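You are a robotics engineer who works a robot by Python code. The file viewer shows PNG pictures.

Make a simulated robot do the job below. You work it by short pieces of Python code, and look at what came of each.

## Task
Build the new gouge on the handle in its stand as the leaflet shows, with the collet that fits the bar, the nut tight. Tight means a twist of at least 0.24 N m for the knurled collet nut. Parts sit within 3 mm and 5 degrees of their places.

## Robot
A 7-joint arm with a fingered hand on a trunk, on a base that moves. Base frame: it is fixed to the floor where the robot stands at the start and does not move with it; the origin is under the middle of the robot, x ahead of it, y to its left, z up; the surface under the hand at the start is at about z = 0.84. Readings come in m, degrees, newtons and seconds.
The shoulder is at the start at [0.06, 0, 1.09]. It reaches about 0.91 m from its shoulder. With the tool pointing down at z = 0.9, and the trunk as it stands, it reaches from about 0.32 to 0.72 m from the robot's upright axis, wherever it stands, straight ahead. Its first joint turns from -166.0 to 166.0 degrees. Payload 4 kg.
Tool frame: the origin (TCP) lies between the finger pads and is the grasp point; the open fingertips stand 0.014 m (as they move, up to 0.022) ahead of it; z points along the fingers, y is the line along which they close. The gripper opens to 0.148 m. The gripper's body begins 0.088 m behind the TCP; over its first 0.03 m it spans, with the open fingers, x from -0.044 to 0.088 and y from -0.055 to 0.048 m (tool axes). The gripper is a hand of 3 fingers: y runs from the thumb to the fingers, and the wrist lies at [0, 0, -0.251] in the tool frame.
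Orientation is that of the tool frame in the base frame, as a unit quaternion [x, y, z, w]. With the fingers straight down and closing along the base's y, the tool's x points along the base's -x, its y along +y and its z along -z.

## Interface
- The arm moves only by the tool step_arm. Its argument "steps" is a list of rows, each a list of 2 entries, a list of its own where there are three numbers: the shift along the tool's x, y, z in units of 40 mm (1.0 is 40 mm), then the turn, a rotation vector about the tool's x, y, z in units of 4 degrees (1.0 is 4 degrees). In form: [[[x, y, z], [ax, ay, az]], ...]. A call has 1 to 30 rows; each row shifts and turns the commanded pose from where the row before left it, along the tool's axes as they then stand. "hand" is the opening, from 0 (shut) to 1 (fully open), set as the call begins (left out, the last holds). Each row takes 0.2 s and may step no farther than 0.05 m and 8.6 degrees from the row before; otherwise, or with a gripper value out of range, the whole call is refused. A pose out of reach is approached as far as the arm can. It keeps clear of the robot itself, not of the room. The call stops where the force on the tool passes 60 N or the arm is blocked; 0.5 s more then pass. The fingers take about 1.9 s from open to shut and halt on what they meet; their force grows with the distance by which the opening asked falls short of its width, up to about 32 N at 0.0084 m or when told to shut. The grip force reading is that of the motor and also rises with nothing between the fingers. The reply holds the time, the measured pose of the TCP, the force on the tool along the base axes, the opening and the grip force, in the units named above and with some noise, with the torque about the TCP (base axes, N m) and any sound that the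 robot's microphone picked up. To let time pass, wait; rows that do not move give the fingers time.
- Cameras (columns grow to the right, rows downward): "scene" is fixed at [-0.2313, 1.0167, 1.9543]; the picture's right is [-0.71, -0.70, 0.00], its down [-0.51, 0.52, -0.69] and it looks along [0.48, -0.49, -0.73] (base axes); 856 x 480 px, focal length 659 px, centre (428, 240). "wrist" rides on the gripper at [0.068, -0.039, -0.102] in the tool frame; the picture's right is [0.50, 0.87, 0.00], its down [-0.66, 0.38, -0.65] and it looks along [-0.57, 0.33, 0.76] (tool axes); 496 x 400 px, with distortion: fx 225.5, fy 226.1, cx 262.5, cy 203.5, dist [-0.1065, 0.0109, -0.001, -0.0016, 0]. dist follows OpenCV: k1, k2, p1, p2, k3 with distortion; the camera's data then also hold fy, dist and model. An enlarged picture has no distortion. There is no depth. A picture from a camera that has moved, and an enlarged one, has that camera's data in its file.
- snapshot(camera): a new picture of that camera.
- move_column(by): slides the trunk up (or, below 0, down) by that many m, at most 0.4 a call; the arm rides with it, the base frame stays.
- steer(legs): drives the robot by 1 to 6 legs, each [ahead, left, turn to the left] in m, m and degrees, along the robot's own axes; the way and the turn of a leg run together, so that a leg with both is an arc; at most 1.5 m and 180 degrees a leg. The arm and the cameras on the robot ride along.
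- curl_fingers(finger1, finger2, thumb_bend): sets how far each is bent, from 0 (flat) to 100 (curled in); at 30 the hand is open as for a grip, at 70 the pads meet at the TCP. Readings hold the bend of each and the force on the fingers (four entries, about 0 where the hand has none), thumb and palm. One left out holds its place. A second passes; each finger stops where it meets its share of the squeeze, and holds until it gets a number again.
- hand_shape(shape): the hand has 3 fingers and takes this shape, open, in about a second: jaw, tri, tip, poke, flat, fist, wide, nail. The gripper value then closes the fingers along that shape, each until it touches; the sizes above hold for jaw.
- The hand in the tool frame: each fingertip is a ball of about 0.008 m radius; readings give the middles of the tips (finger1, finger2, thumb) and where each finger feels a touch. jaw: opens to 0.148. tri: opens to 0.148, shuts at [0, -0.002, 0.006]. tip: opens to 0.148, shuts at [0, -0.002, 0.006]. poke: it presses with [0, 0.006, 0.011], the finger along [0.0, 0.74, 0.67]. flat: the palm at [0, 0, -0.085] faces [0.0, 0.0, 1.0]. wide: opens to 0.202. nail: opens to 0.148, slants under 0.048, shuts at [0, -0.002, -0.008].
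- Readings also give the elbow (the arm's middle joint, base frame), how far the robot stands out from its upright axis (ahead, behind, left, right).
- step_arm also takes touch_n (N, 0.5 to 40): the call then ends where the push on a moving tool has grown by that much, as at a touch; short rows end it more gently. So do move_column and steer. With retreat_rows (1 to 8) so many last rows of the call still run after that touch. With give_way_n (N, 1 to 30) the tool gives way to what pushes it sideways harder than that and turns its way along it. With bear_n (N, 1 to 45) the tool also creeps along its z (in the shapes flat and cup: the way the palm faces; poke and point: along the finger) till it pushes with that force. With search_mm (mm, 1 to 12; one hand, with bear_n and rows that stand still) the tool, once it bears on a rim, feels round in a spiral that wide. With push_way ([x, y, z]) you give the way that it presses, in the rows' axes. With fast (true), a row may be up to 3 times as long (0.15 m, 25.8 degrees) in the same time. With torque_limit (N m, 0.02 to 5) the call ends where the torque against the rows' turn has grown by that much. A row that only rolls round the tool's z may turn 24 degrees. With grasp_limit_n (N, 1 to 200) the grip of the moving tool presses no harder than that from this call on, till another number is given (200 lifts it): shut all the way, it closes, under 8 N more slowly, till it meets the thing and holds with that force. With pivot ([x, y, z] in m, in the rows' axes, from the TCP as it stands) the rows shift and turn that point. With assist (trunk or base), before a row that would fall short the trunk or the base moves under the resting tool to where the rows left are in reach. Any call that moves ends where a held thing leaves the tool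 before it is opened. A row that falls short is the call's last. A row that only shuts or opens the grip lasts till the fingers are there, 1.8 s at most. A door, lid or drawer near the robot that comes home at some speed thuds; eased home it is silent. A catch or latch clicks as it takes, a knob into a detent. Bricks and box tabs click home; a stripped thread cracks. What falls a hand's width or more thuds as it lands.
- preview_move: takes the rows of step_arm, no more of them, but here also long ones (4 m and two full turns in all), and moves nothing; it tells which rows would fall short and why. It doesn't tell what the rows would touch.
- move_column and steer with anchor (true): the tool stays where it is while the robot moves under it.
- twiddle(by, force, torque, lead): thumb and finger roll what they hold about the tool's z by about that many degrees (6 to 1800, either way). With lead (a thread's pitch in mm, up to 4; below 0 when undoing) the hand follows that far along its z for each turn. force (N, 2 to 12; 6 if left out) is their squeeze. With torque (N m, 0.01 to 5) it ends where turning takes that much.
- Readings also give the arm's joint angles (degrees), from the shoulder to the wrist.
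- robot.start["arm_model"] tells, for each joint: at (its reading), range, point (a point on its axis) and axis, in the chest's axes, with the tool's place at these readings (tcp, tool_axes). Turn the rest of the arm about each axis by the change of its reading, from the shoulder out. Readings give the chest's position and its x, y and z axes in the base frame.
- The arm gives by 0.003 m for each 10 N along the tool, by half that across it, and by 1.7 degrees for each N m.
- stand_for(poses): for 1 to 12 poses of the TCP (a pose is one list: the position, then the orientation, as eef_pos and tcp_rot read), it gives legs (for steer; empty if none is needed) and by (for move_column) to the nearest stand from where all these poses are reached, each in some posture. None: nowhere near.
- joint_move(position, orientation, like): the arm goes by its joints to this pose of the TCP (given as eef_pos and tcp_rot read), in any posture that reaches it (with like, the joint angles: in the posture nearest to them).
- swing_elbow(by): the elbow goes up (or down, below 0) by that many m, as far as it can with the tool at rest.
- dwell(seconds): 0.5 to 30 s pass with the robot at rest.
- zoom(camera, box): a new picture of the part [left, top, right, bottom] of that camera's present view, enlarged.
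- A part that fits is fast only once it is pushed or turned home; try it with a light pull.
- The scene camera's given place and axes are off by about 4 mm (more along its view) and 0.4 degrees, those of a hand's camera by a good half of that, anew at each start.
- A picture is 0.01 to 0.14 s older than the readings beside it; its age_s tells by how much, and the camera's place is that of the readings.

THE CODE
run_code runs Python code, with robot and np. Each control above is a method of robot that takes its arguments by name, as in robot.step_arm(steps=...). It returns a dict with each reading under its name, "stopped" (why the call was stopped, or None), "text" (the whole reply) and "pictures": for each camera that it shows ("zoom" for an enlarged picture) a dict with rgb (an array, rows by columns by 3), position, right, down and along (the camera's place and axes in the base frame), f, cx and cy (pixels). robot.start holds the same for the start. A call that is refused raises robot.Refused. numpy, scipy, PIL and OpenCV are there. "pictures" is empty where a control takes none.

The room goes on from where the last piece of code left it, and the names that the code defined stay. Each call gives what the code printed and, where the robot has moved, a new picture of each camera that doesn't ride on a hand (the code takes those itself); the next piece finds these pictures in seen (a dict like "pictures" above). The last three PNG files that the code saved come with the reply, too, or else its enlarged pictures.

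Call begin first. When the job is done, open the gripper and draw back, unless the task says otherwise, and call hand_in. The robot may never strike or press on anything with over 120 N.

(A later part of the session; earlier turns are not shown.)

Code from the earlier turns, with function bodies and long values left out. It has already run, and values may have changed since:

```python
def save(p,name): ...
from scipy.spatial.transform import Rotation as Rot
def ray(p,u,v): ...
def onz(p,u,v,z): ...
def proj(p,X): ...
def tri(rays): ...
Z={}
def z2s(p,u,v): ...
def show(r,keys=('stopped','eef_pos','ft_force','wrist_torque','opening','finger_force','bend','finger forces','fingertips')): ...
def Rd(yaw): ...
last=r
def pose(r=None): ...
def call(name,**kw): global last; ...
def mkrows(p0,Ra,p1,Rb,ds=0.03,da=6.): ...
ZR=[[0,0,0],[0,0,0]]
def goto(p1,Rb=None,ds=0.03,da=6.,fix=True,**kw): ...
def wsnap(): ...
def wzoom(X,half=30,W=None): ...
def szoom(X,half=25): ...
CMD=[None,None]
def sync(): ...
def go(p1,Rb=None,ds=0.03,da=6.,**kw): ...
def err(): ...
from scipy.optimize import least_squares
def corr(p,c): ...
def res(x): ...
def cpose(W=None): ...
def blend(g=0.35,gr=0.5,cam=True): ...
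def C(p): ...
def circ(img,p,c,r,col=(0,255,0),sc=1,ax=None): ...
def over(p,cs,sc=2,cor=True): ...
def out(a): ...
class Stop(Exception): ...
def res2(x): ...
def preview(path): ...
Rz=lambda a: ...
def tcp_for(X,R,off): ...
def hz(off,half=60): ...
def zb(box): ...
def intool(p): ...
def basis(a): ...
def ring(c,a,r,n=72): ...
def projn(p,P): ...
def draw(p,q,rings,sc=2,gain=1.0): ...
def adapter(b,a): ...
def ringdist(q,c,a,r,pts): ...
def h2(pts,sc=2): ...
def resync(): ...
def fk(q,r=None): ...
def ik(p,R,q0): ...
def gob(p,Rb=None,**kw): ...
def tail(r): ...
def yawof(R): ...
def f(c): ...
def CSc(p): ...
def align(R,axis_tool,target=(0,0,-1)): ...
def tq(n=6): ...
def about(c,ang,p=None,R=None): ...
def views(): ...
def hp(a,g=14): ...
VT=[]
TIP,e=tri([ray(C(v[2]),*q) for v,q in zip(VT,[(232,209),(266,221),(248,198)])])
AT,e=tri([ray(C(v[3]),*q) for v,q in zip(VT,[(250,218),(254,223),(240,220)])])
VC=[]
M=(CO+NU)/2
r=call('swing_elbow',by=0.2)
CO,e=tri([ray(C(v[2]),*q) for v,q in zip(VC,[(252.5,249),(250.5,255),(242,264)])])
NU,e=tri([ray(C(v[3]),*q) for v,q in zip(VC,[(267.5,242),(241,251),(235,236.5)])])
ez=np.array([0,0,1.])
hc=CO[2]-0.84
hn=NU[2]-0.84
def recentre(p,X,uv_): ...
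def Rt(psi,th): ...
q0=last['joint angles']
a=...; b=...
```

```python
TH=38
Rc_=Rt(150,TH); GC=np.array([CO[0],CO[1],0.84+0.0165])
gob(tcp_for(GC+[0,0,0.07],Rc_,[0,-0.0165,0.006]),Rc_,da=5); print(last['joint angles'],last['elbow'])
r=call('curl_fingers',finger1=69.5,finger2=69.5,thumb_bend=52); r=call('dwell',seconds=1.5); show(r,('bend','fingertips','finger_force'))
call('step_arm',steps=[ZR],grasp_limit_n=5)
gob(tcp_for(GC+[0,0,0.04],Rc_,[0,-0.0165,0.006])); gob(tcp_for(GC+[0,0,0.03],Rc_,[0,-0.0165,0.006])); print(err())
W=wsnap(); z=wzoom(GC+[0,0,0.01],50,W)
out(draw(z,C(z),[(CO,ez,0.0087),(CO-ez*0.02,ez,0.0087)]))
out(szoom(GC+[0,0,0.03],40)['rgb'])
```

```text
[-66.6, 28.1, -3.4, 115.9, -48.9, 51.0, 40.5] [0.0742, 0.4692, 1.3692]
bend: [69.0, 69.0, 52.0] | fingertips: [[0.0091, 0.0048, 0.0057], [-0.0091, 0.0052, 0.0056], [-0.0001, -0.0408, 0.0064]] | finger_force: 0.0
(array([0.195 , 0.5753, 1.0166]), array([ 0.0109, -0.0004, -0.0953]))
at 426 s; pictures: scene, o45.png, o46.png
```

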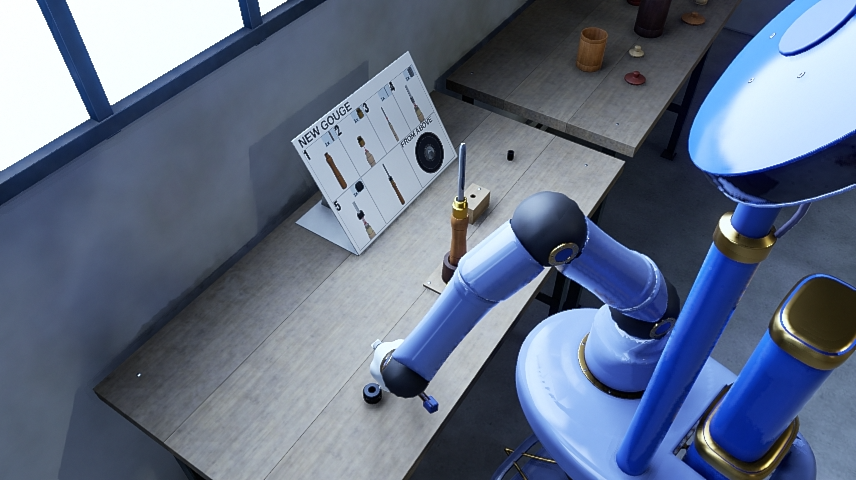

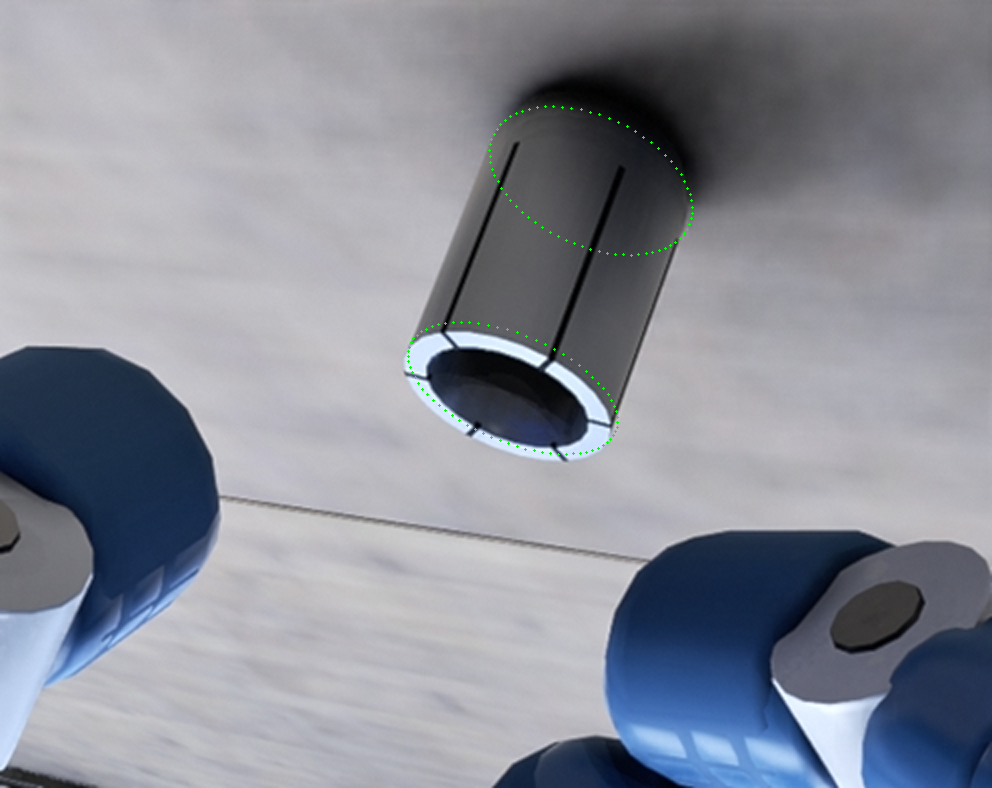

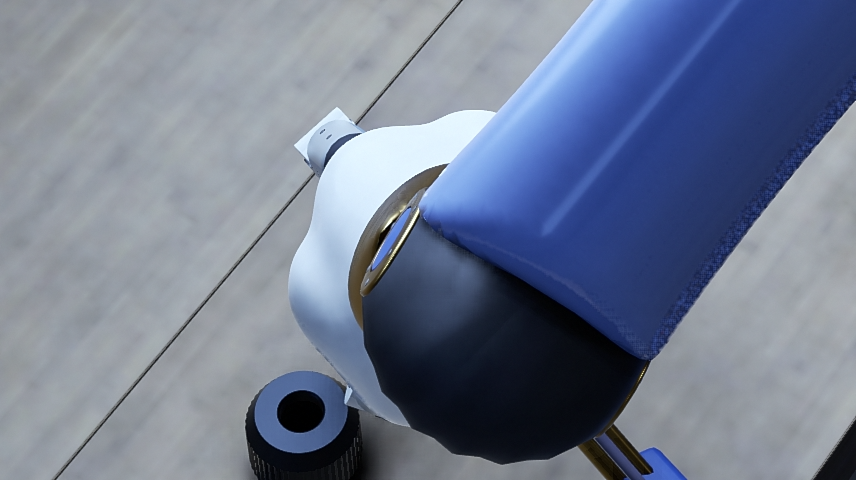

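```python
gob(tcp_for(GC+[0,0,0.012],Rc_,[0,-0.0165,0.006]),ds=0.004,touch_n=2.5); show(last,('finger forces','touch'))
gob(tcp_for(GC,Rc_,[0,-0.0165,0.006]),ds=0.002,touch_n=2.5); show(last,('finger forces','touch')); print(err())
gob(tcp_for(GC,Rc_,[0,-0.0125,0.006]),ds=0.002); show(last,('finger forces','touch'))
W=wsnap(); u,v=proj(W,GC); BOXC=[float(u-56),float(v-45),float(u+56),float(v+45)]
ims=[zb(BOXC)['rgb'][:390]]
for b in (56,58,60,61,62,63,64,65):
    r=call('curl_fingers',thumb_bend=b); r=call('dwell',seconds=0.7); show(r,('bend','finger forces','touch','finger_force','mean force'))
    if r['finger forces'][4]>3.2: break
ims.append(zb(BOXC)['rgb'][:390]); out(np.hstack(ims))
```

```text
finger forces: [0.0, 0.1, 0.1, 0.1, 0.0, 0.0] | touch: None
finger forces: [0.0, 0.0, 0.0, 0.1, 0.0, 0.0] | touch: None
(array([ 1.6211, -0.2094,  0.3386]), array([-0.0459,  0.0222, -0.0522]))
finger forces: [0.1, 0.0, 0.0, 0.0, 0.0, 0.0] | touch: None
bend: [69.0, 69.0, 56.0] | finger forces: [0.1, 0.0, 0.0, 0.0, 0.1, 0.0] | touch: None | finger_force: 0.1 | mean force: [0.16, -0.15, -0.24]
bend: [69.0, 69.0, 57.0] | finger forces: [0.0, 0.0, 0.0, 0.0, 0.0, 0.1] | touch: None | finger_force: 0.1 | mean force: [-0.27, 0.07, 0.01]
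bend: [69.0, 69.0, 60.0] | finger forces: [0.2, 0.0, 0.0, 0.0, 0.2, 0.1] | touch: None | finger_force: 0.2 | mean force: [0.3, 0.17, 0.33]
bend: [69.0, 69.0, 60.0] | finger forces: [1.5, 0.7, 0.0, 0.0, 2.1, 0.0] | touch: [[0.0074, -0.0019, 0.0069], [-0.0049, -0.0015, 0.0047], [0.0006, -0.0192, 0.0049]] | finger_force: 1.8 | mean force: [-0.24, 0.26, 0.3]
bend: [69.0, 69.0, 61.0] | finger forces: [1.9, 0.7, 0.1, 0.1, 2.4, 0.0] | touch: [[0.0068, -0.0025, 0.0066], [-0.0054, -0.0024, 0.0034], [0.0009, -0.0194, 0.0059]] | finger_force: 2.7 | mean force: [-0.2, 0.08, 0.33]
bend: [67.0, 69.0, 63.0] | finger forces: [2.7, 1.9, 0.1, 0.0, 3.8, 0.1] | touch: [[0.0083, 0.0004, 0.0068], [-0.0065, 0.0002, 0.0035], [0.0018, -0.0145, 0.0057]] | finger_force: 3.8 | mean force: [-0.09, 0.31, 0.99]
at 442 s; pictures: scene, o47.png
```

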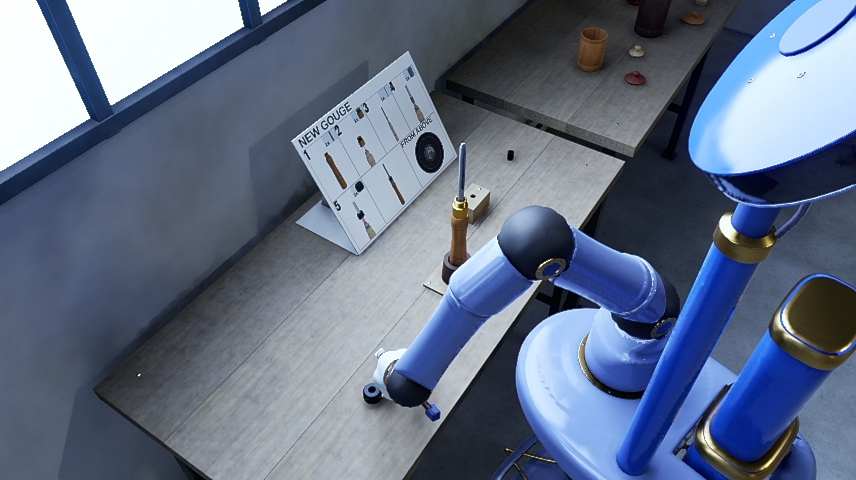

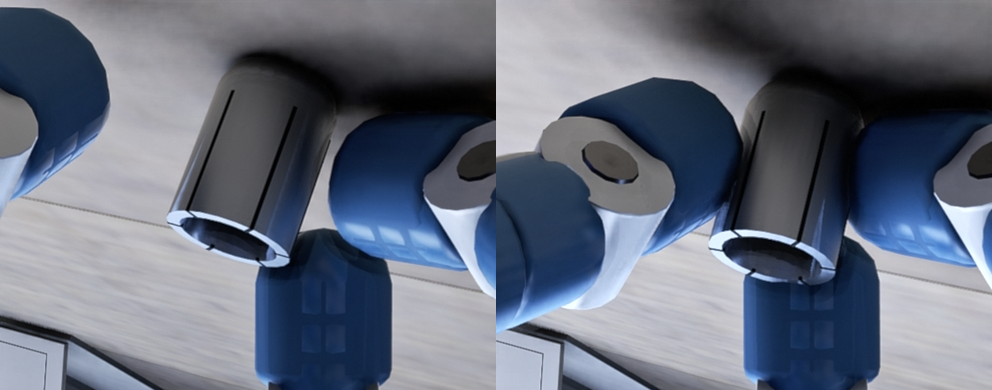

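```python
z=zb(BOXC); q=intool(z); uT=Rc_.inv().apply(ez)
g=np.array([0.001,-0.007,0.006])
out(draw(z,q,[(g+uT*0.0075,uT,0.0087),(g-uT*0.0135,uT,0.0087)],gain=1.5)); show(last,('fingertips','bend'))
```

```text
fingertips: [[0.0095, 0.0068, 0.0073], [-0.0086, 0.0039, 0.0059], [-0.0004, -0.0214, 0.0057]] | bend: [67.0, 69.0, 63.0]
at 442 s; pictures: o48.png
```

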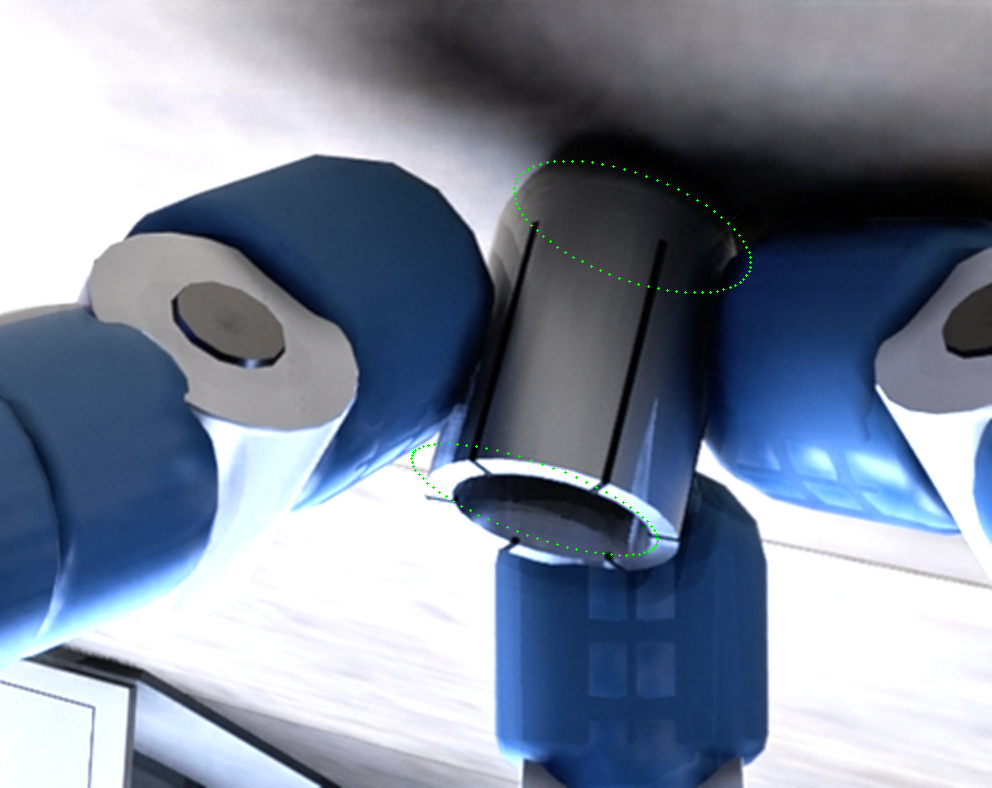

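```python
r=call('curl_fingers',finger1=69.5,finger2=69.5,thumb_bend=57); r=call('dwell',seconds=1.0); show(r,('bend','finger forces','touch','fingertips'))
ims=[zb(BOXC)['rgb'][:390]]
call('step_arm',steps=[ZR],grasp_limit_n=3)
for b in (59,60,61):
    r=call('curl_fingers',thumb_bend=b); r=call('dwell',seconds=0.9); show(r,('bend','finger forces','touch','finger_force','mean force'))
    if r['finger forces'][4]>1.7: break
z=zb(BOXC); ims.append(z['rgb'][:390]); out(np.hstack(ims))
g=np.array([0.001,-0.0105,0.006])
out(draw(z,q,[(g+uT*0.0075,uT,0.0087),(g-uT*0.0135,uT,0.0087)],gain=1.5)); show(last,('fingertips','bend'))
```

```text
bend: [68.0, 69.0, 56.0] | finger forces: [0.0, 0.1, 0.1, 0.1, 0.0, 0.0] | touch: None | fingertips: [[0.0116, 0.0065, 0.006], [-0.0092, 0.0043, 0.0064], [-0.0003, -0.0335, 0.0065]]
bend: [68.0, 69.0, 59.0] | finger forces: [0.1, 0.0, 0.0, 0.0, 0.1, 0.0] | touch: None | finger_force: 0.1 | mean force: [-0.21, -0.06, 0.08]
bend: [68.0, 69.0, 60.0] | finger forces: [0.0, 0.1, 0.0, 0.0, 0.1, 0.1] | touch: None | finger_force: 0.0 | mean force: [0.07, 0.09, 0.08]
bend: [68.0, 69.0, 61.0] | finger forces: [0.1, 0.0, 0.1, 0.0, 0.3, 0.1] | touch: None | finger_force: 0.3 | mean force: [0.04, -0.24, 0.41]
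fingertips: [[0.0116, 0.0065, 0.006], [-0.0092, 0.0043, 0.0064], [0.0001, -0.0248, 0.0058]] | bend: [68.0, 69.0, 61.0]
at 450 s; pictures: scene, o49.png, o50.png
```

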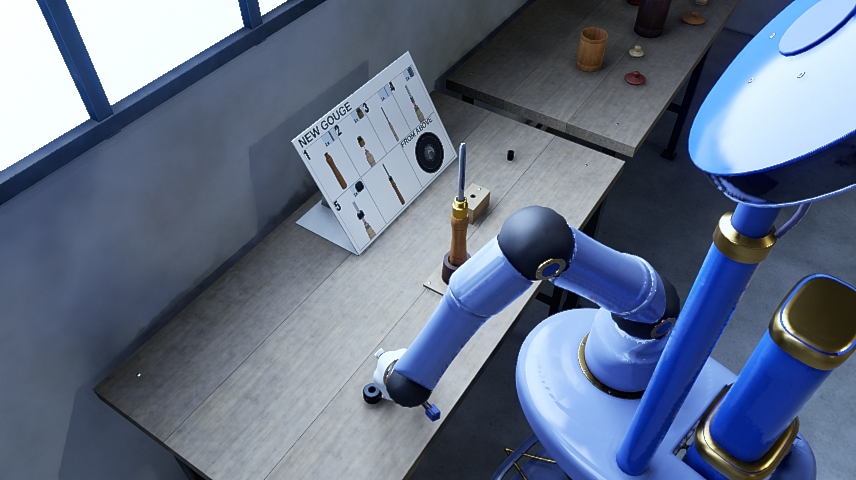

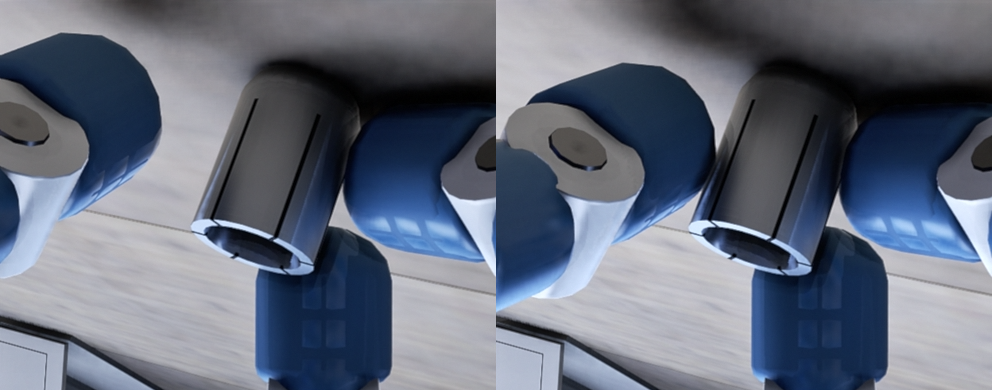

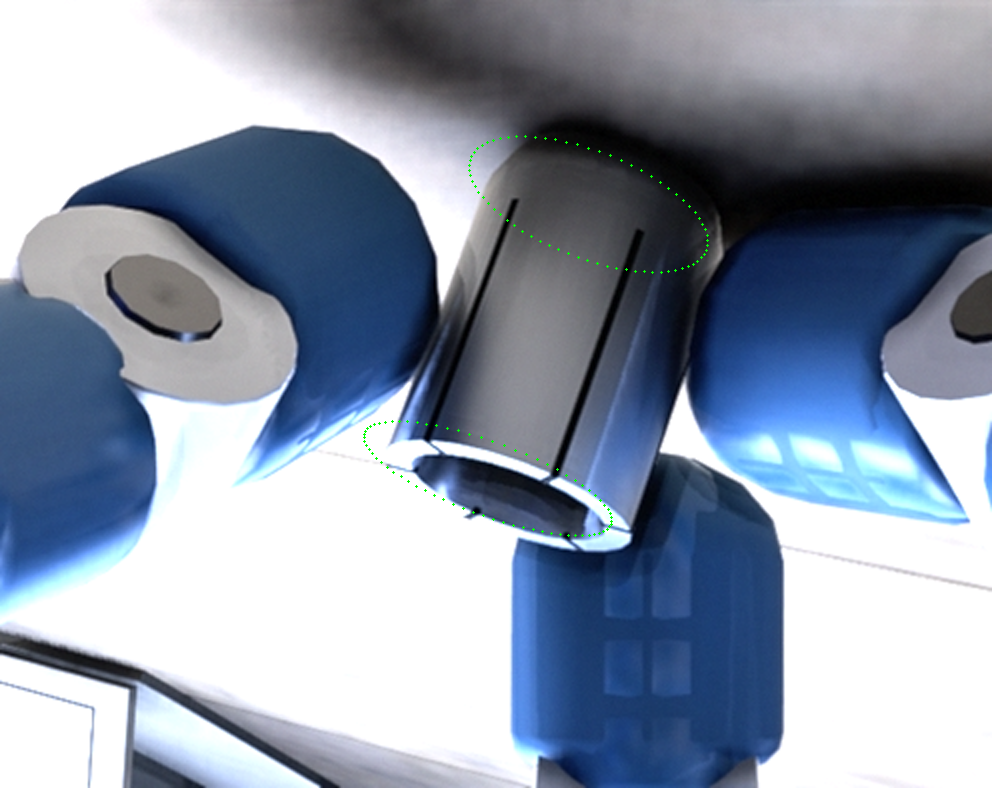

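```python
r=call('curl_fingers',finger1=70,finger2=69.5,thumb_bend=61.5); r=call('dwell',seconds=0.9); show(r,('bend','finger forces','touch','finger_force','mean force'))
if r['finger forces'][4]<1.7:
    r=call('curl_fingers',thumb_bend=62.3); r=call('dwell',seconds=0.9); show(r,('bend','finger forces','touch','finger_force','mean force'))
z=zb(BOXC)
g=np.array([0.001,-0.0092,0.006])
out(draw(z,q,[(g+uT*0.0085,uT,0.0087),(g-uT*0.0125,uT,0.0087)],gain=1.5)); show(last,('fingertips','bend'))
```

```text
bend: [70.0, 69.0, 61.0] | finger forces: [1.5, 0.0, 0.0, 0.0, 1.2, 0.1] | touch: [[0.0046, -0.0001, 0.0061], None, [0.0007, -0.018, 0.0057]] | finger_force: 1.2 | mean force: [0.01, -0.01, 0.12]
bend: [69.0, 69.0, 62.0] | finger forces: [2.2, 0.5, 0.1, 0.1, 2.8, 0.1] | touch: [[0.0063, -0.0004, 0.0059], [-0.0059, -0.0008, 0.0038], [0.001, -0.018, 0.006]] | finger_force: 3.0 | mean force: [-0.22, -0.24, 0.22]
fingertips: [[0.0061, 0.0049, 0.0069], [-0.0092, 0.0043, 0.0064], [0.0004, -0.0246, 0.0071]] | bend: [69.0, 69.0, 62.0]
at 454 s; pictures: scene, o51.png
```

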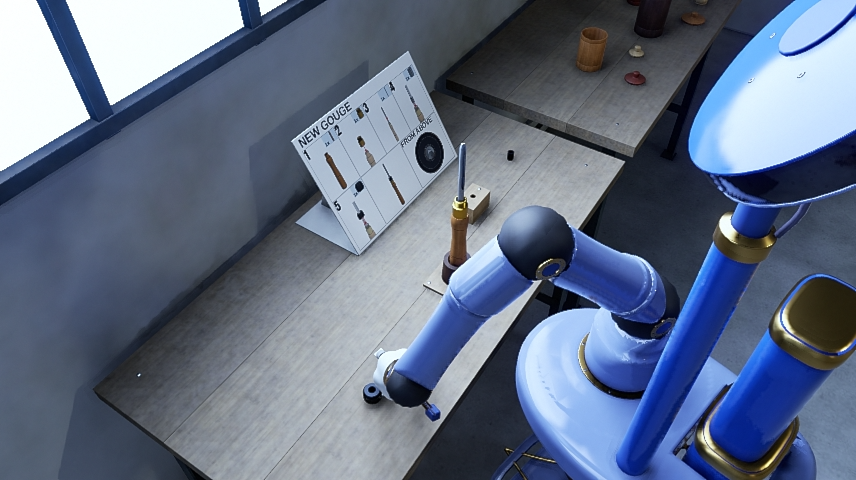

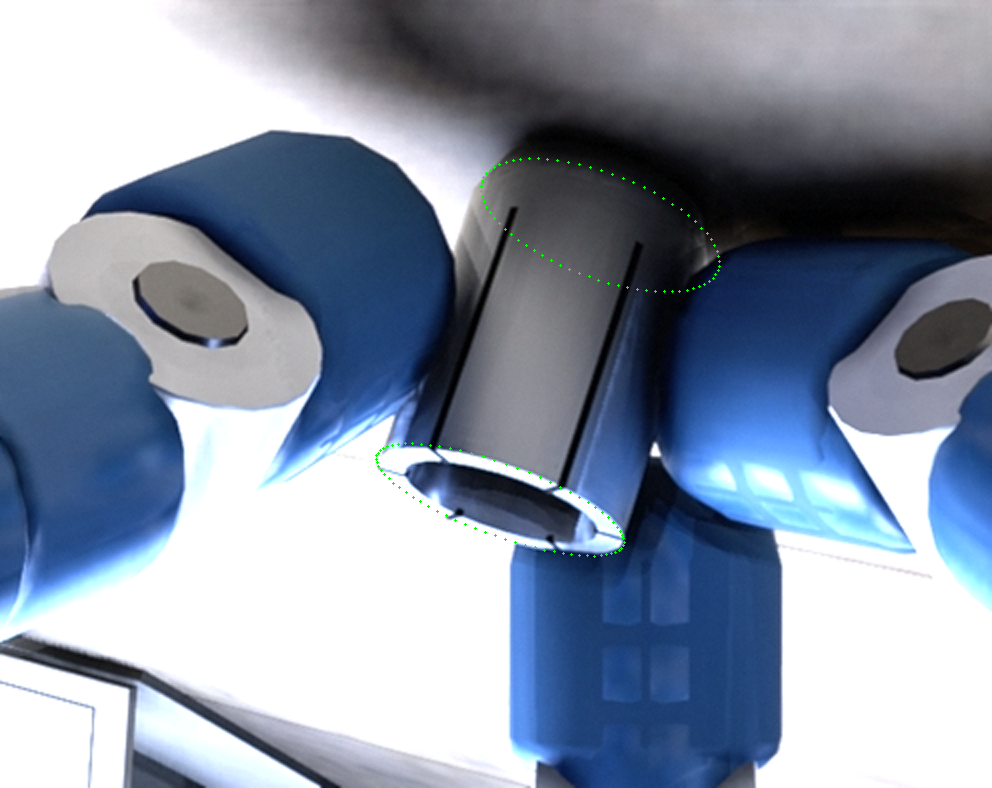

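```python
ims=[zb(BOXC)['rgb'][:390]]
gob(CMD[0]+[0,0,0.004],ds=0.002); r=call('dwell',seconds=8); show(r,('bend','finger forces','touch'))
ims.append(zb(BOXC)['rgb'][:390])
Pw=CMD[0].copy()
for d in ([0.02,-0.01,0.002],[0,-0.02,0.004],[0,0,0]):
    gob(Pw+d,ds=0.015); show(last,('bend','finger forces','touch'))
z=zb(BOXC); ims.append(z['rgb'][:390]); out(np.hstack(ims))
out(draw(z,q,[(g+uT*0.0085,uT,0.0087),(g-uT*0.0125,uT,0.0087),(g-uT*0.0155,uT,0.0072)],gain=1.3))
```

```text
bend: [69.0, 69.0, 62.0] | finger forces: [2.2, 0.5, 0.0, 0.0, 2.7, 0.0] | touch: [[0.0059, -0.0007, 0.0071], [-0.0064, -0.0009, 0.0039], [0.0008, -0.0176, 0.0064]]
bend: [69.0, 69.0, 62.0] | finger forces: [2.1, 0.6, 0.1, 0.0, 2.7, 0.0] | touch: [[0.0061, -0.0002, 0.0075], [-0.0054, -0.001, 0.0048], [0.0012, -0.018, 0.0061]]
bend: [69.0, 69.0, 62.0] | finger forces: [2.2, 0.5, 0.1, 0.0, 2.6, 0.0] | touch: [[0.0058, -0.0017, 0.0065], [-0.0065, -0.0006, 0.0035], [0.0014, -0.0181, 0.0051]]
bend: [69.0, 69.0, 62.0] | finger forces: [2.1, 0.5, 0.0, 0.0, 2.7, 0.0] | touch: [[0.0057, -0.0009, 0.0073], [-0.0065, -0.0012, 0.0045], [0.0005, -0.018, 0.0065]]
at 466 s; pictures: scene, o52.png, o53.png
```

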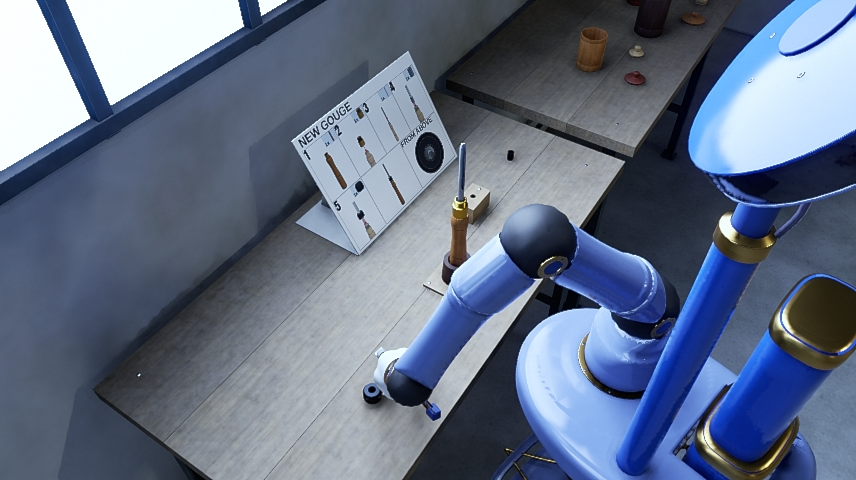

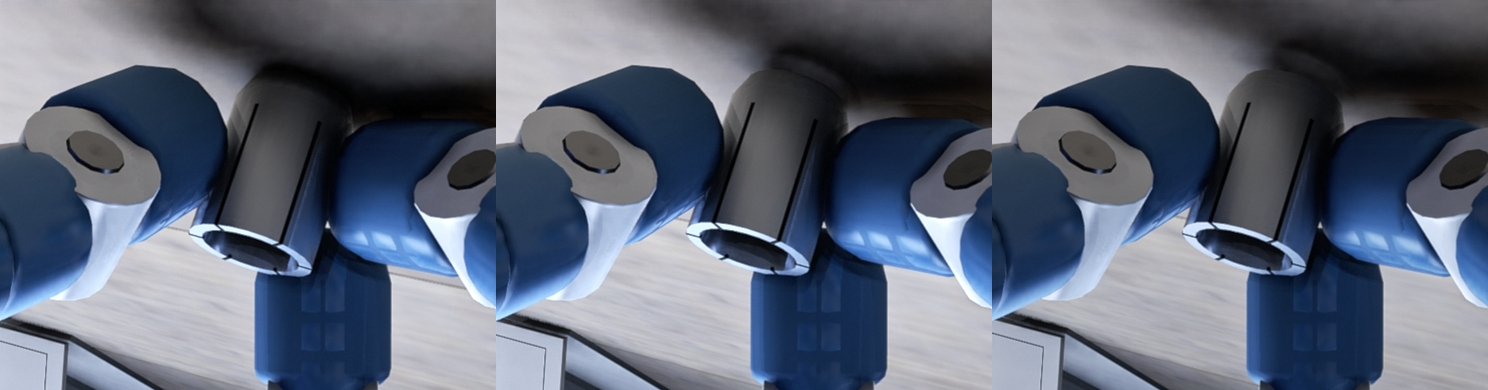

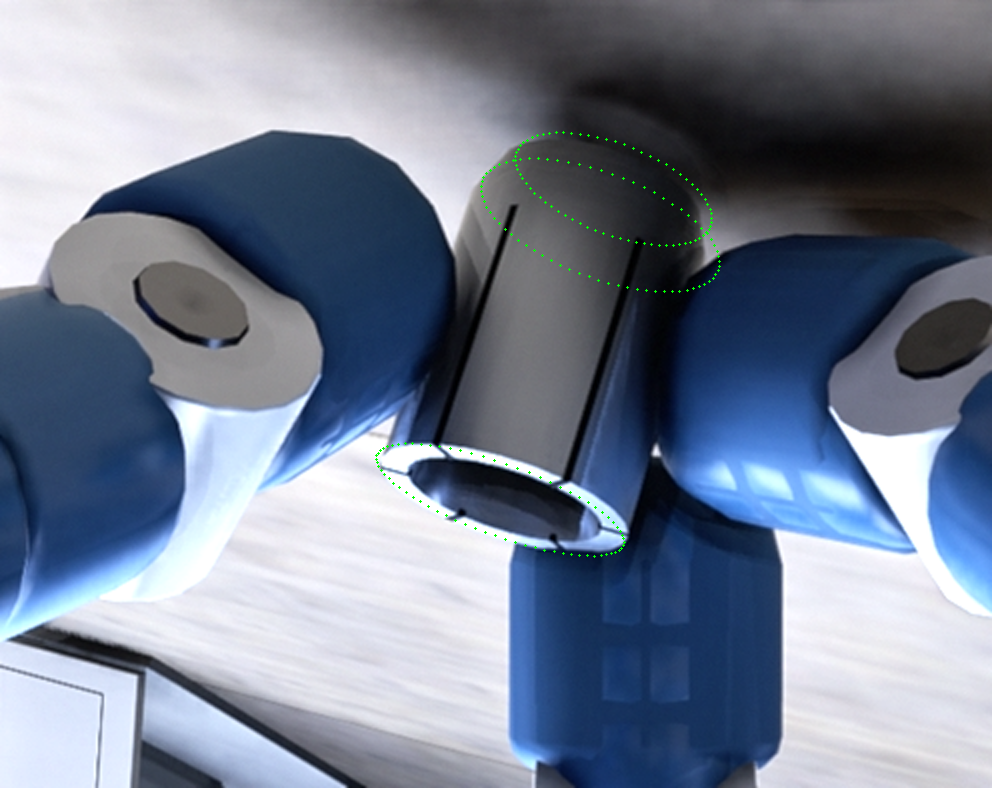

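```python
uC=uT+np.array([0,0.038,0]); uC/=np.linalg.norm(uC)
CB=g+uT*0.0085-uC*0.024   # collet bottom in tool
gob(CMD[0]+[0,0,0.06],ds=0.01)
gob([0.32,0.52,1.10],ds=0.015); show(last,('finger forces','joint angles','elbow'))
gob([0.34,0.45,1.26],ds=0.015); show(last,('finger forces','joint angles','elbow'))
Rp=align(Rt(185,TH),uC,(0,0,1))
gob(tcp_for(TIP+[0,0,0.035],Rp,CB),Rp,ds=0.012,da=3); show(last,('finger forces','joint angles','elbow'))
for h in (0.025,0.015,0.008):
    gob(tcp_for(TIP+[0,0,h],Rp,CB),Rp,ds=0.005); print(err())
W=wsnap(); z=wzoom(TIP+[0,0,0.008],50,W); q=intool(z)
out(draw(z,q,[(CB+uC*0.024,uC,0.0087),(CB+uC*0.003,uC,0.0087),(CB-uC*0.008,uC,0.003),(CB-uC*0.02,uC,0.006),(CB-uC*0.035,uC,0.006)],gain=1.1))
out(szoom(TIP+[0,0,0.01],22)['rgb'])
```

```text
finger forces: [2.2, 0.5, 0.0, 0.0, 2.6, 0.1] | joint angles: [-60.7, 3.4, -3.2, 115.9, -42.0, 65.7, 17.4] | elbow: [0.0237, 0.3465, 1.4289]
finger forces: [2.1, 0.4, 0.1, 0.1, 2.6, 0.0] | joint angles: [-55.0, -8.1, -6.8, 99.4, -38.3, 81.8, -8.2] | elbow: [-0.0082, 0.2856, 1.4285]
finger forces: [2.1, 0.4, 0.0, 0.0, 2.6, 0.0] | joint angles: [-64.9, -29.7, -37.1, 108.2, -33.0, 61.2, -61.3] | elbow: [-0.0438, 0.1617, 1.3996]
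(array([ 0.3972,  1.0039, -1.0223]), array([-0.1895,  0.0278, -0.0871]))
(array([-0.4767,  0.5588,  1.4745]), array([ 0.0077, -0.1548, -0.1186]))
(array([0.1085, 0.1808, 0.1986]), array([ 0.0029, -0.138 , -0.0826]))
at 481 s; pictures: scene, o54.png, o55.png
```

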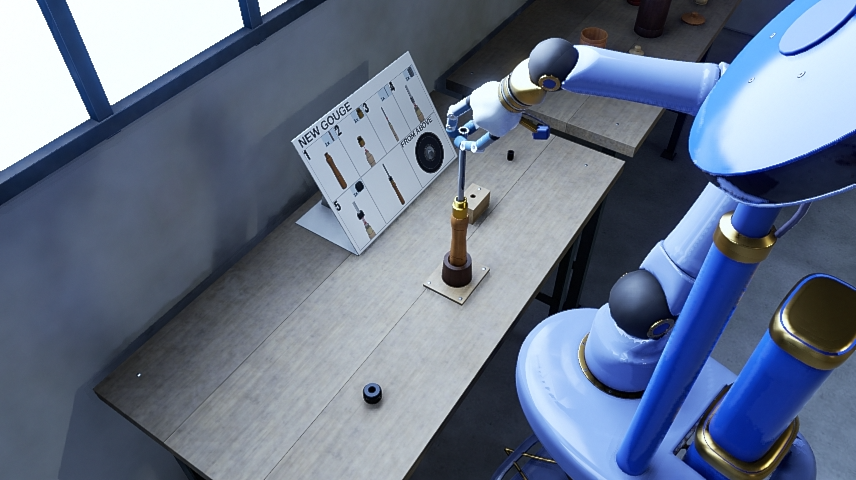

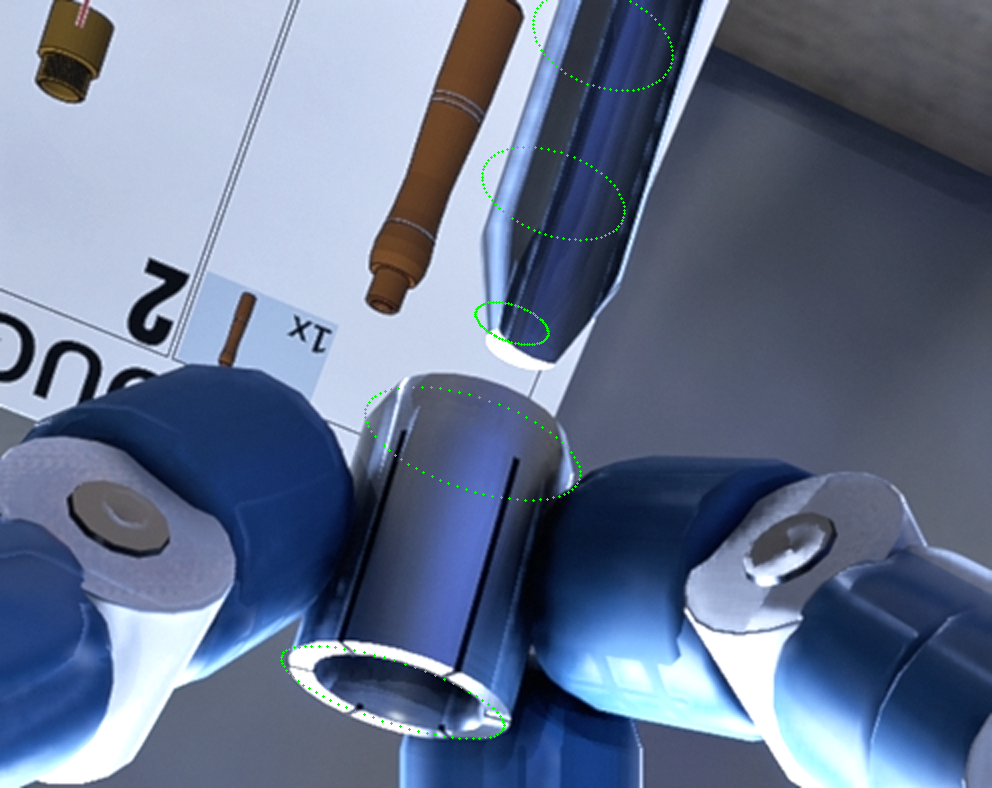

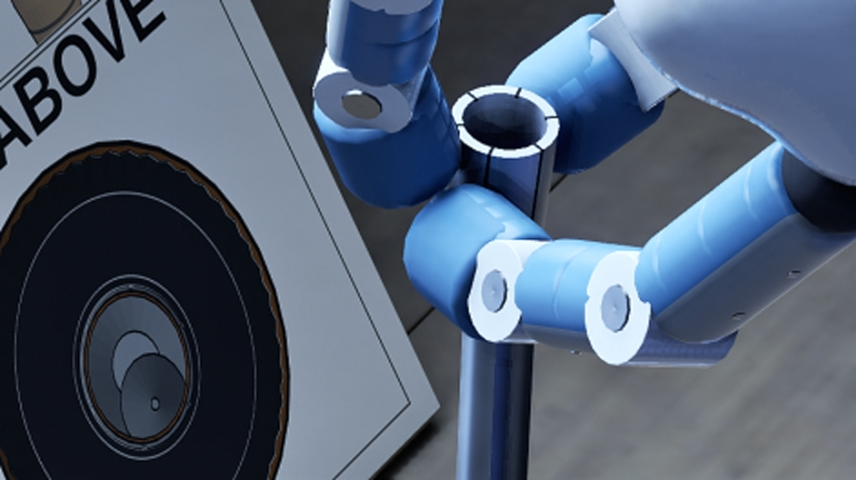

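```python
zs=szoom(TIP+[0,0,0.01],22)
def sil(q,c,a,r,pts):
    o=[]
    for p in pts:
        oo,d=ray(q,*p); n=np.cross(d,a); n/=np.linalg.norm(n); dist=abs((np.array(c)-oo)@n)
        o.append((dist-r)*q['f']/np.linalg.norm(np.array(c)-oo))
    return np.array(o)
qw=C(z); qs=CSc(zs)
wt=h2([(287,660),(300,646),(345,641),(400,650),(460,672),(500,700),(511,720),(495,735),(445,737),(380,722),(320,694)])
wsil=h2([(289,650),(299,622),(357,462),(513,712),(529,660),(574,490)])
st=[(452,117),(470,94),(505,85),(540,95),(559,122),(548,148),(510,159),(470,147)]; ssil=[(556,150),(545,220)]
def f(x):
    c=x[:3];a=np.array([x[3],x[4],1.]);a/=np.linalg.norm(a)
    return np.r_[ringdist(qw,c,a,x[5],wt),sil(qw,c,a,x[5],wsil),ringdist(qs,c,a,x[5],st),sil(qs,c,a,x[5],ssil)]
s5=least_squares(f,np.r_[TIP+[0,0,0.032],0,0,0.0087],x_scale=[.001,.001,.001,.02,.02,.001],diff_step=None,method='trf',jac='3-point'); print(s5.x,s5.fun.round(1))
def f2(x):
    c=np.r_[x[:2],1.2]
    return np.r_[sil(qw,c,ez,0.006,h2([(484,232),(556,0),(619,290),(712,0)])),sil(qs,c,ez,0.006,[(462,350),(456,470),(535,350),(529,470)])]
s6=least_squares(f2,TIP[:2],x_scale=.001); print(s6.x,s6.fun.round(1))
```

```text
[ 0.3909  0.3151  1.2425 -0.0828 -0.0104  0.0086] [-0.1 -0.5 -0.3 -0.   0.2 -0.2  0.  -0.7 -1.2 -1.5 -1.7  0.3 -0.1 -3.1
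 -0.4  0.4 -0.5  0.5  0.6  3.2  3.4  0.6  0.7  1.   0.5 -0.  -1.2]
[0.3897 0.3159] [-1.5  0.7 -1.3  0.6 -0.1  1.2  0.6  0.5]
at 481 s; pictures: 868_zoom.png
```

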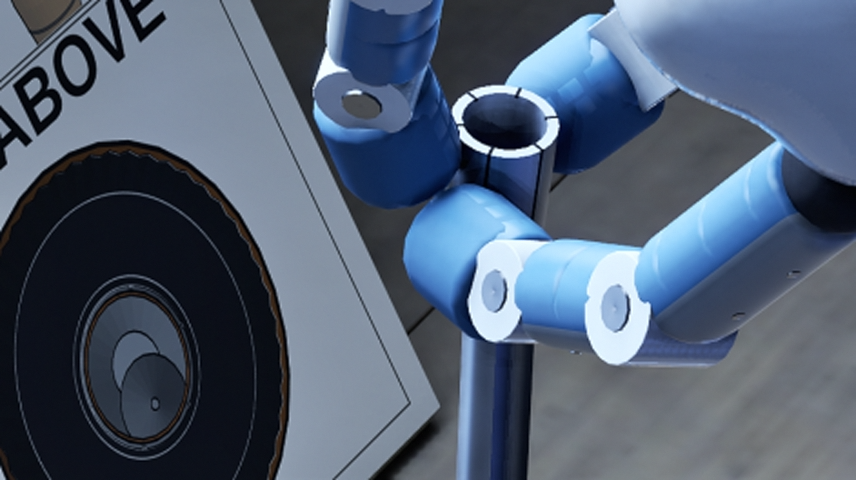

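```python
a=np.array([s5.x[3],s5.x[4],1.]);a/=np.linalg.norm(a); cc=s5.x[:3]-a*0.012
uC=CMD[1].inv().apply(a); CM=CMD[1].inv().apply(cc-CMD[0]); print(uC,CM)
Rp2=align(CMD[1],uC,np.array([-0.02,0,1])/np.hypot(0.02,1))
BA=s6.x.copy()
def at(zc,R=None): R=R or Rp2; return tcp_for([BA[0],BA[1],zc],R,CM)
go(at(cc[2]),Rp2,da=1.5); 
for zc in (1.224,1.218):
    r=go(at(zc),ds=0.0015,touch_n=1.8); show(r,('eef_pos','ft_force','finger forces'))
    if r['stopped']: break
z=zb(BOXC); out(np.hstack([z['rgb'][:390],wzoom(TIP,50)['rgb'][:390],szoom(TIP+[0,0,0.01],22)['rgb'][50:440,250:746]]))
```

```text
[-0.5501  0.035  -0.8343] [ 0.0032 -0.0101  0.0096]
eef_pos: [0.3871, 0.3257, 1.2343] | ft_force: [0.3, -0.9, -0.6] | finger forces: [2.1, 0.5, 0.0, 0.1, 2.6, 0.0]
eef_pos: [0.3865, 0.3266, 1.2283] | ft_force: [0.2, -0.3, -0.1] | finger forces: [2.2, 0.6, 0.0, 0.1, 2.5, 0.0]
at 484 s; pictures: scene, o56.png
```

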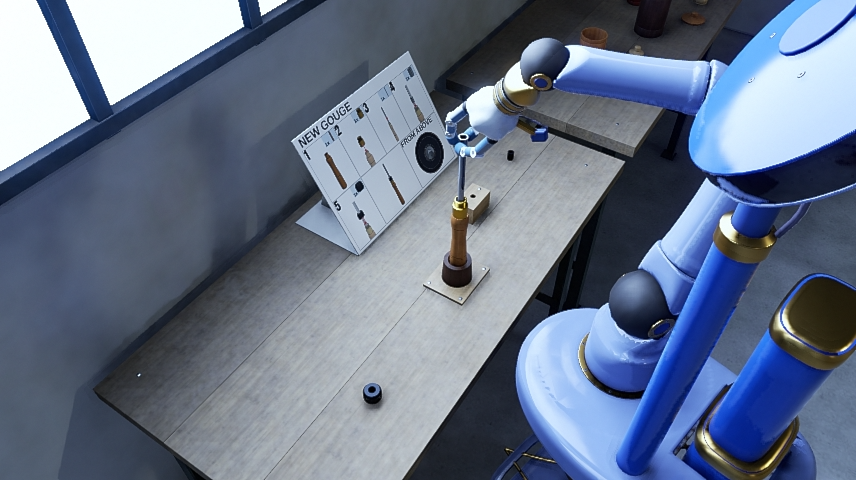

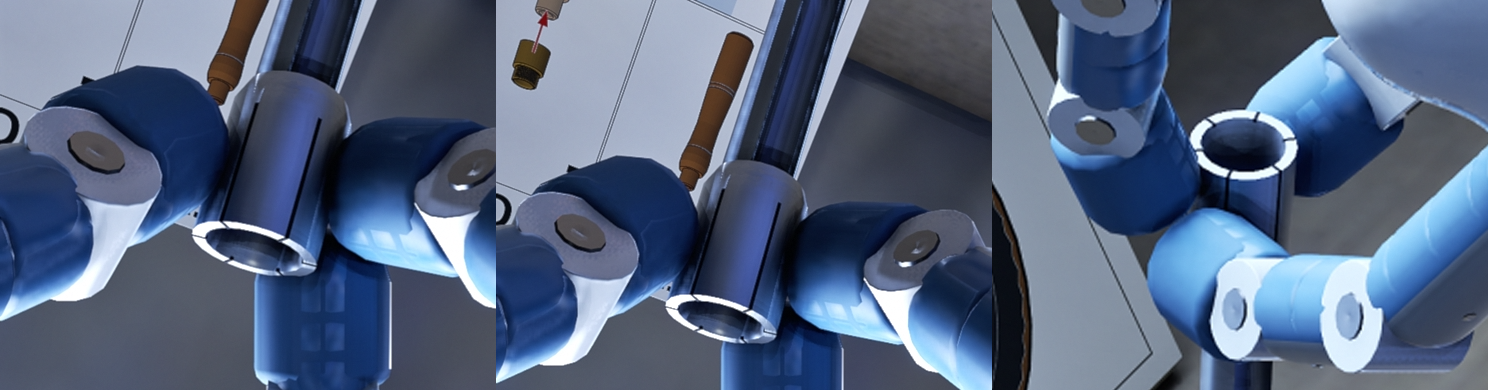

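```python
for zc in (1.208,1.198,1.185,1.165,1.14):
    r=go(at(zc),ds=0.002,touch_n=2.2); show(r,('eef_pos','ft_force','finger forces','joint angles'))
    if r['stopped']: break
z=zb(BOXC); out(np.hstack([z['rgb'][:390],wsnap()['rgb'][:390]])); out(szoom(TIP-[0,0,0.04],45)['rgb'])
```

```text
eef_pos: [0.3864, 0.3275, 1.2172] | ft_force: [0.6, -0.4, -0.3] | finger forces: [2.0, 0.4, 0.1, 0.0, 2.6, 0.0] | joint angles: [-64.3, -28.9, -39.8, 114.8, -32.3, 56.4, -60.9]
eef_pos: [0.3874, 0.3265, 1.2098] | ft_force: [0.0, -0.8, -0.3] | finger forces: [2.1, 0.5, 0.0, 0.1, 2.6, 0.0] | joint angles: [-64.0, -28.9, -40.2, 116.2, -32.6, 54.9, -60.7]
eef_pos: [0.3861, 0.3244, 1.1958] | ft_force: [0.5, 0.2, 0.0] | finger forces: [2.1, 0.6, 0.0, 0.0, 2.7, 0.1] | joint angles: [-63.3, -29.0, -40.5, 118.7, -33.2, 52.7, -60.1]
eef_pos: [0.3861, 0.3259, 1.1765] | ft_force: [0.4, -0.8, -0.9] | finger forces: [2.1, 0.6, 0.1, 0.0, 2.6, 0.0] | joint angles: [-63.8, -29.1, -41.8, 122.0, -35.0, 49.5, -58.3]
eef_pos: [0.3853, 0.3249, 1.1506] | ft_force: [-0.6, 0.9, 0.2] | finger forces: [2.0, 0.6, 0.1, 0.1, 2.5, 0.1] | joint angles: [-63.0, -28.2, -43.2, 125.8, -36.0, 44.7, -57.4]
at 494 s; pictures: scene, o57.png, o58.png
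```

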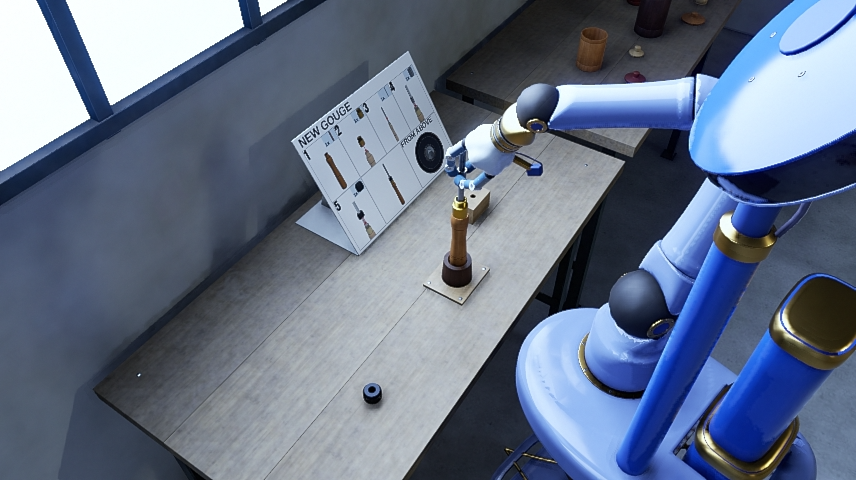

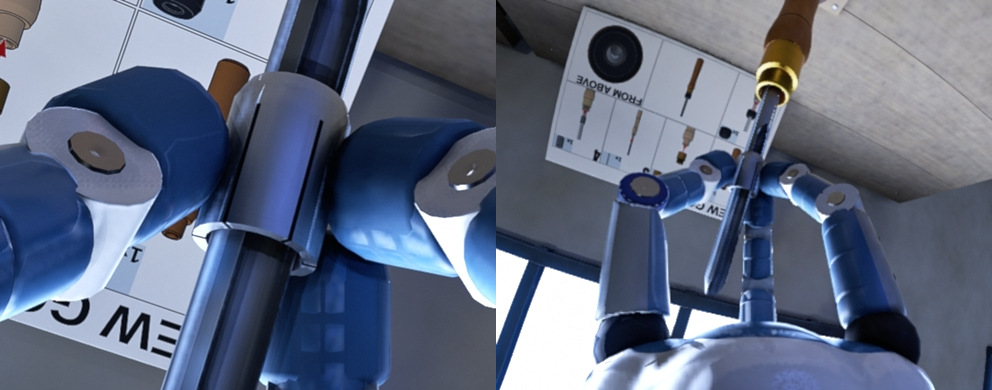

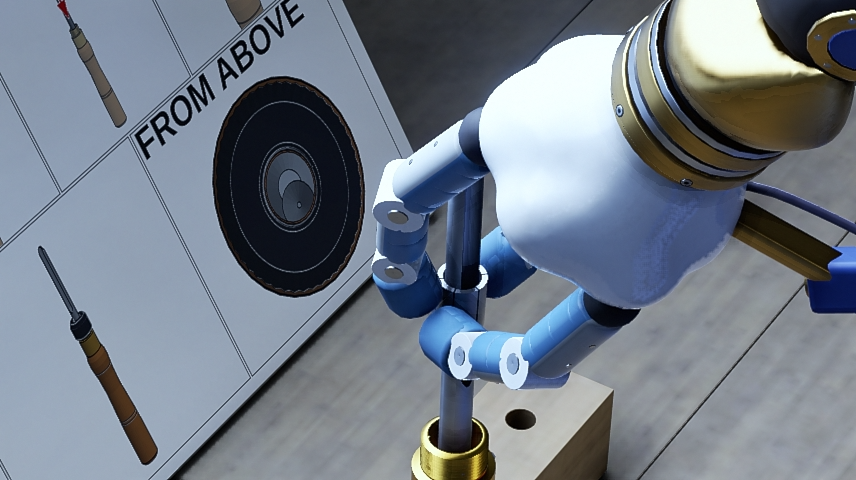

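```python
for zc in (1.12,1.105,1.095,1.089,1.085):
    r=go(at(zc),ds=0.0015,touch_n=2.2); show(r,('eef_pos','ft_force','finger forces','touch'))
    if r['stopped']: break
z=zb(BOXC); out(np.hstack([z['rgb'][:390],wsnap()['rgb'][:390]])); out(szoom(AT+[0,0,0.01],25)['rgb'])
```

```text
eef_pos: [0.3858, 0.3242, 1.1297] | ft_force: [0.1, 0.1, -0.7] | finger forces: [2.0, 0.7, 0.0, 0.1, 2.3, 0.0] | touch: [[0.0045, -0.0015, 0.0077], [-0.0065, -0.0007, 0.0035], [0.0, -0.0171, 0.0063]]
eef_pos: [0.3867, 0.3252, 1.115] | ft_force: [0.2, 0.0, 0.0] | finger forces: [1.8, 0.7, 0.1, 0.0, 2.3, 0.0] | touch: [[0.0042, -0.0001, 0.0074], [-0.0066, -0.0012, 0.0036], [-0.0003, -0.0161, 0.007]]
eef_pos: [0.3845, 0.3265, 1.1056] | ft_force: [0.9, -0.4, -0.2] | finger forces: [1.8, 0.8, 0.1, 0.0, 2.4, 0.0] | touch: [[0.0038, -0.0018, 0.0086], [-0.0059, -0.0009, 0.0041], [0.0006, -0.0177, 0.0069]]
eef_pos: [0.3844, 0.3251, 1.0998] | ft_force: [0.3, 0.3, 0.2] | finger forces: [1.7, 0.9, 0.1, 0.0, 2.4, 0.0] | touch: [[0.0043, -0.0004, 0.0079], [-0.0059, -0.0012, 0.0036], [0.0002, -0.0174, 0.0066]]
eef_pos: [0.3848, 0.3249, 1.0958] | ft_force: [-0.4, -0.1, 0.6] | finger forces: [2.5, 0.7, 0.1, 0.0, 2.6, 0.0] | touch: [[0.0056, -0.001, 0.0084], [-0.0063, -0.001, 0.0044], [0.0, -0.0176, 0.0072]]
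at 504 s; pictures: scene, o59.png, o60.png
```

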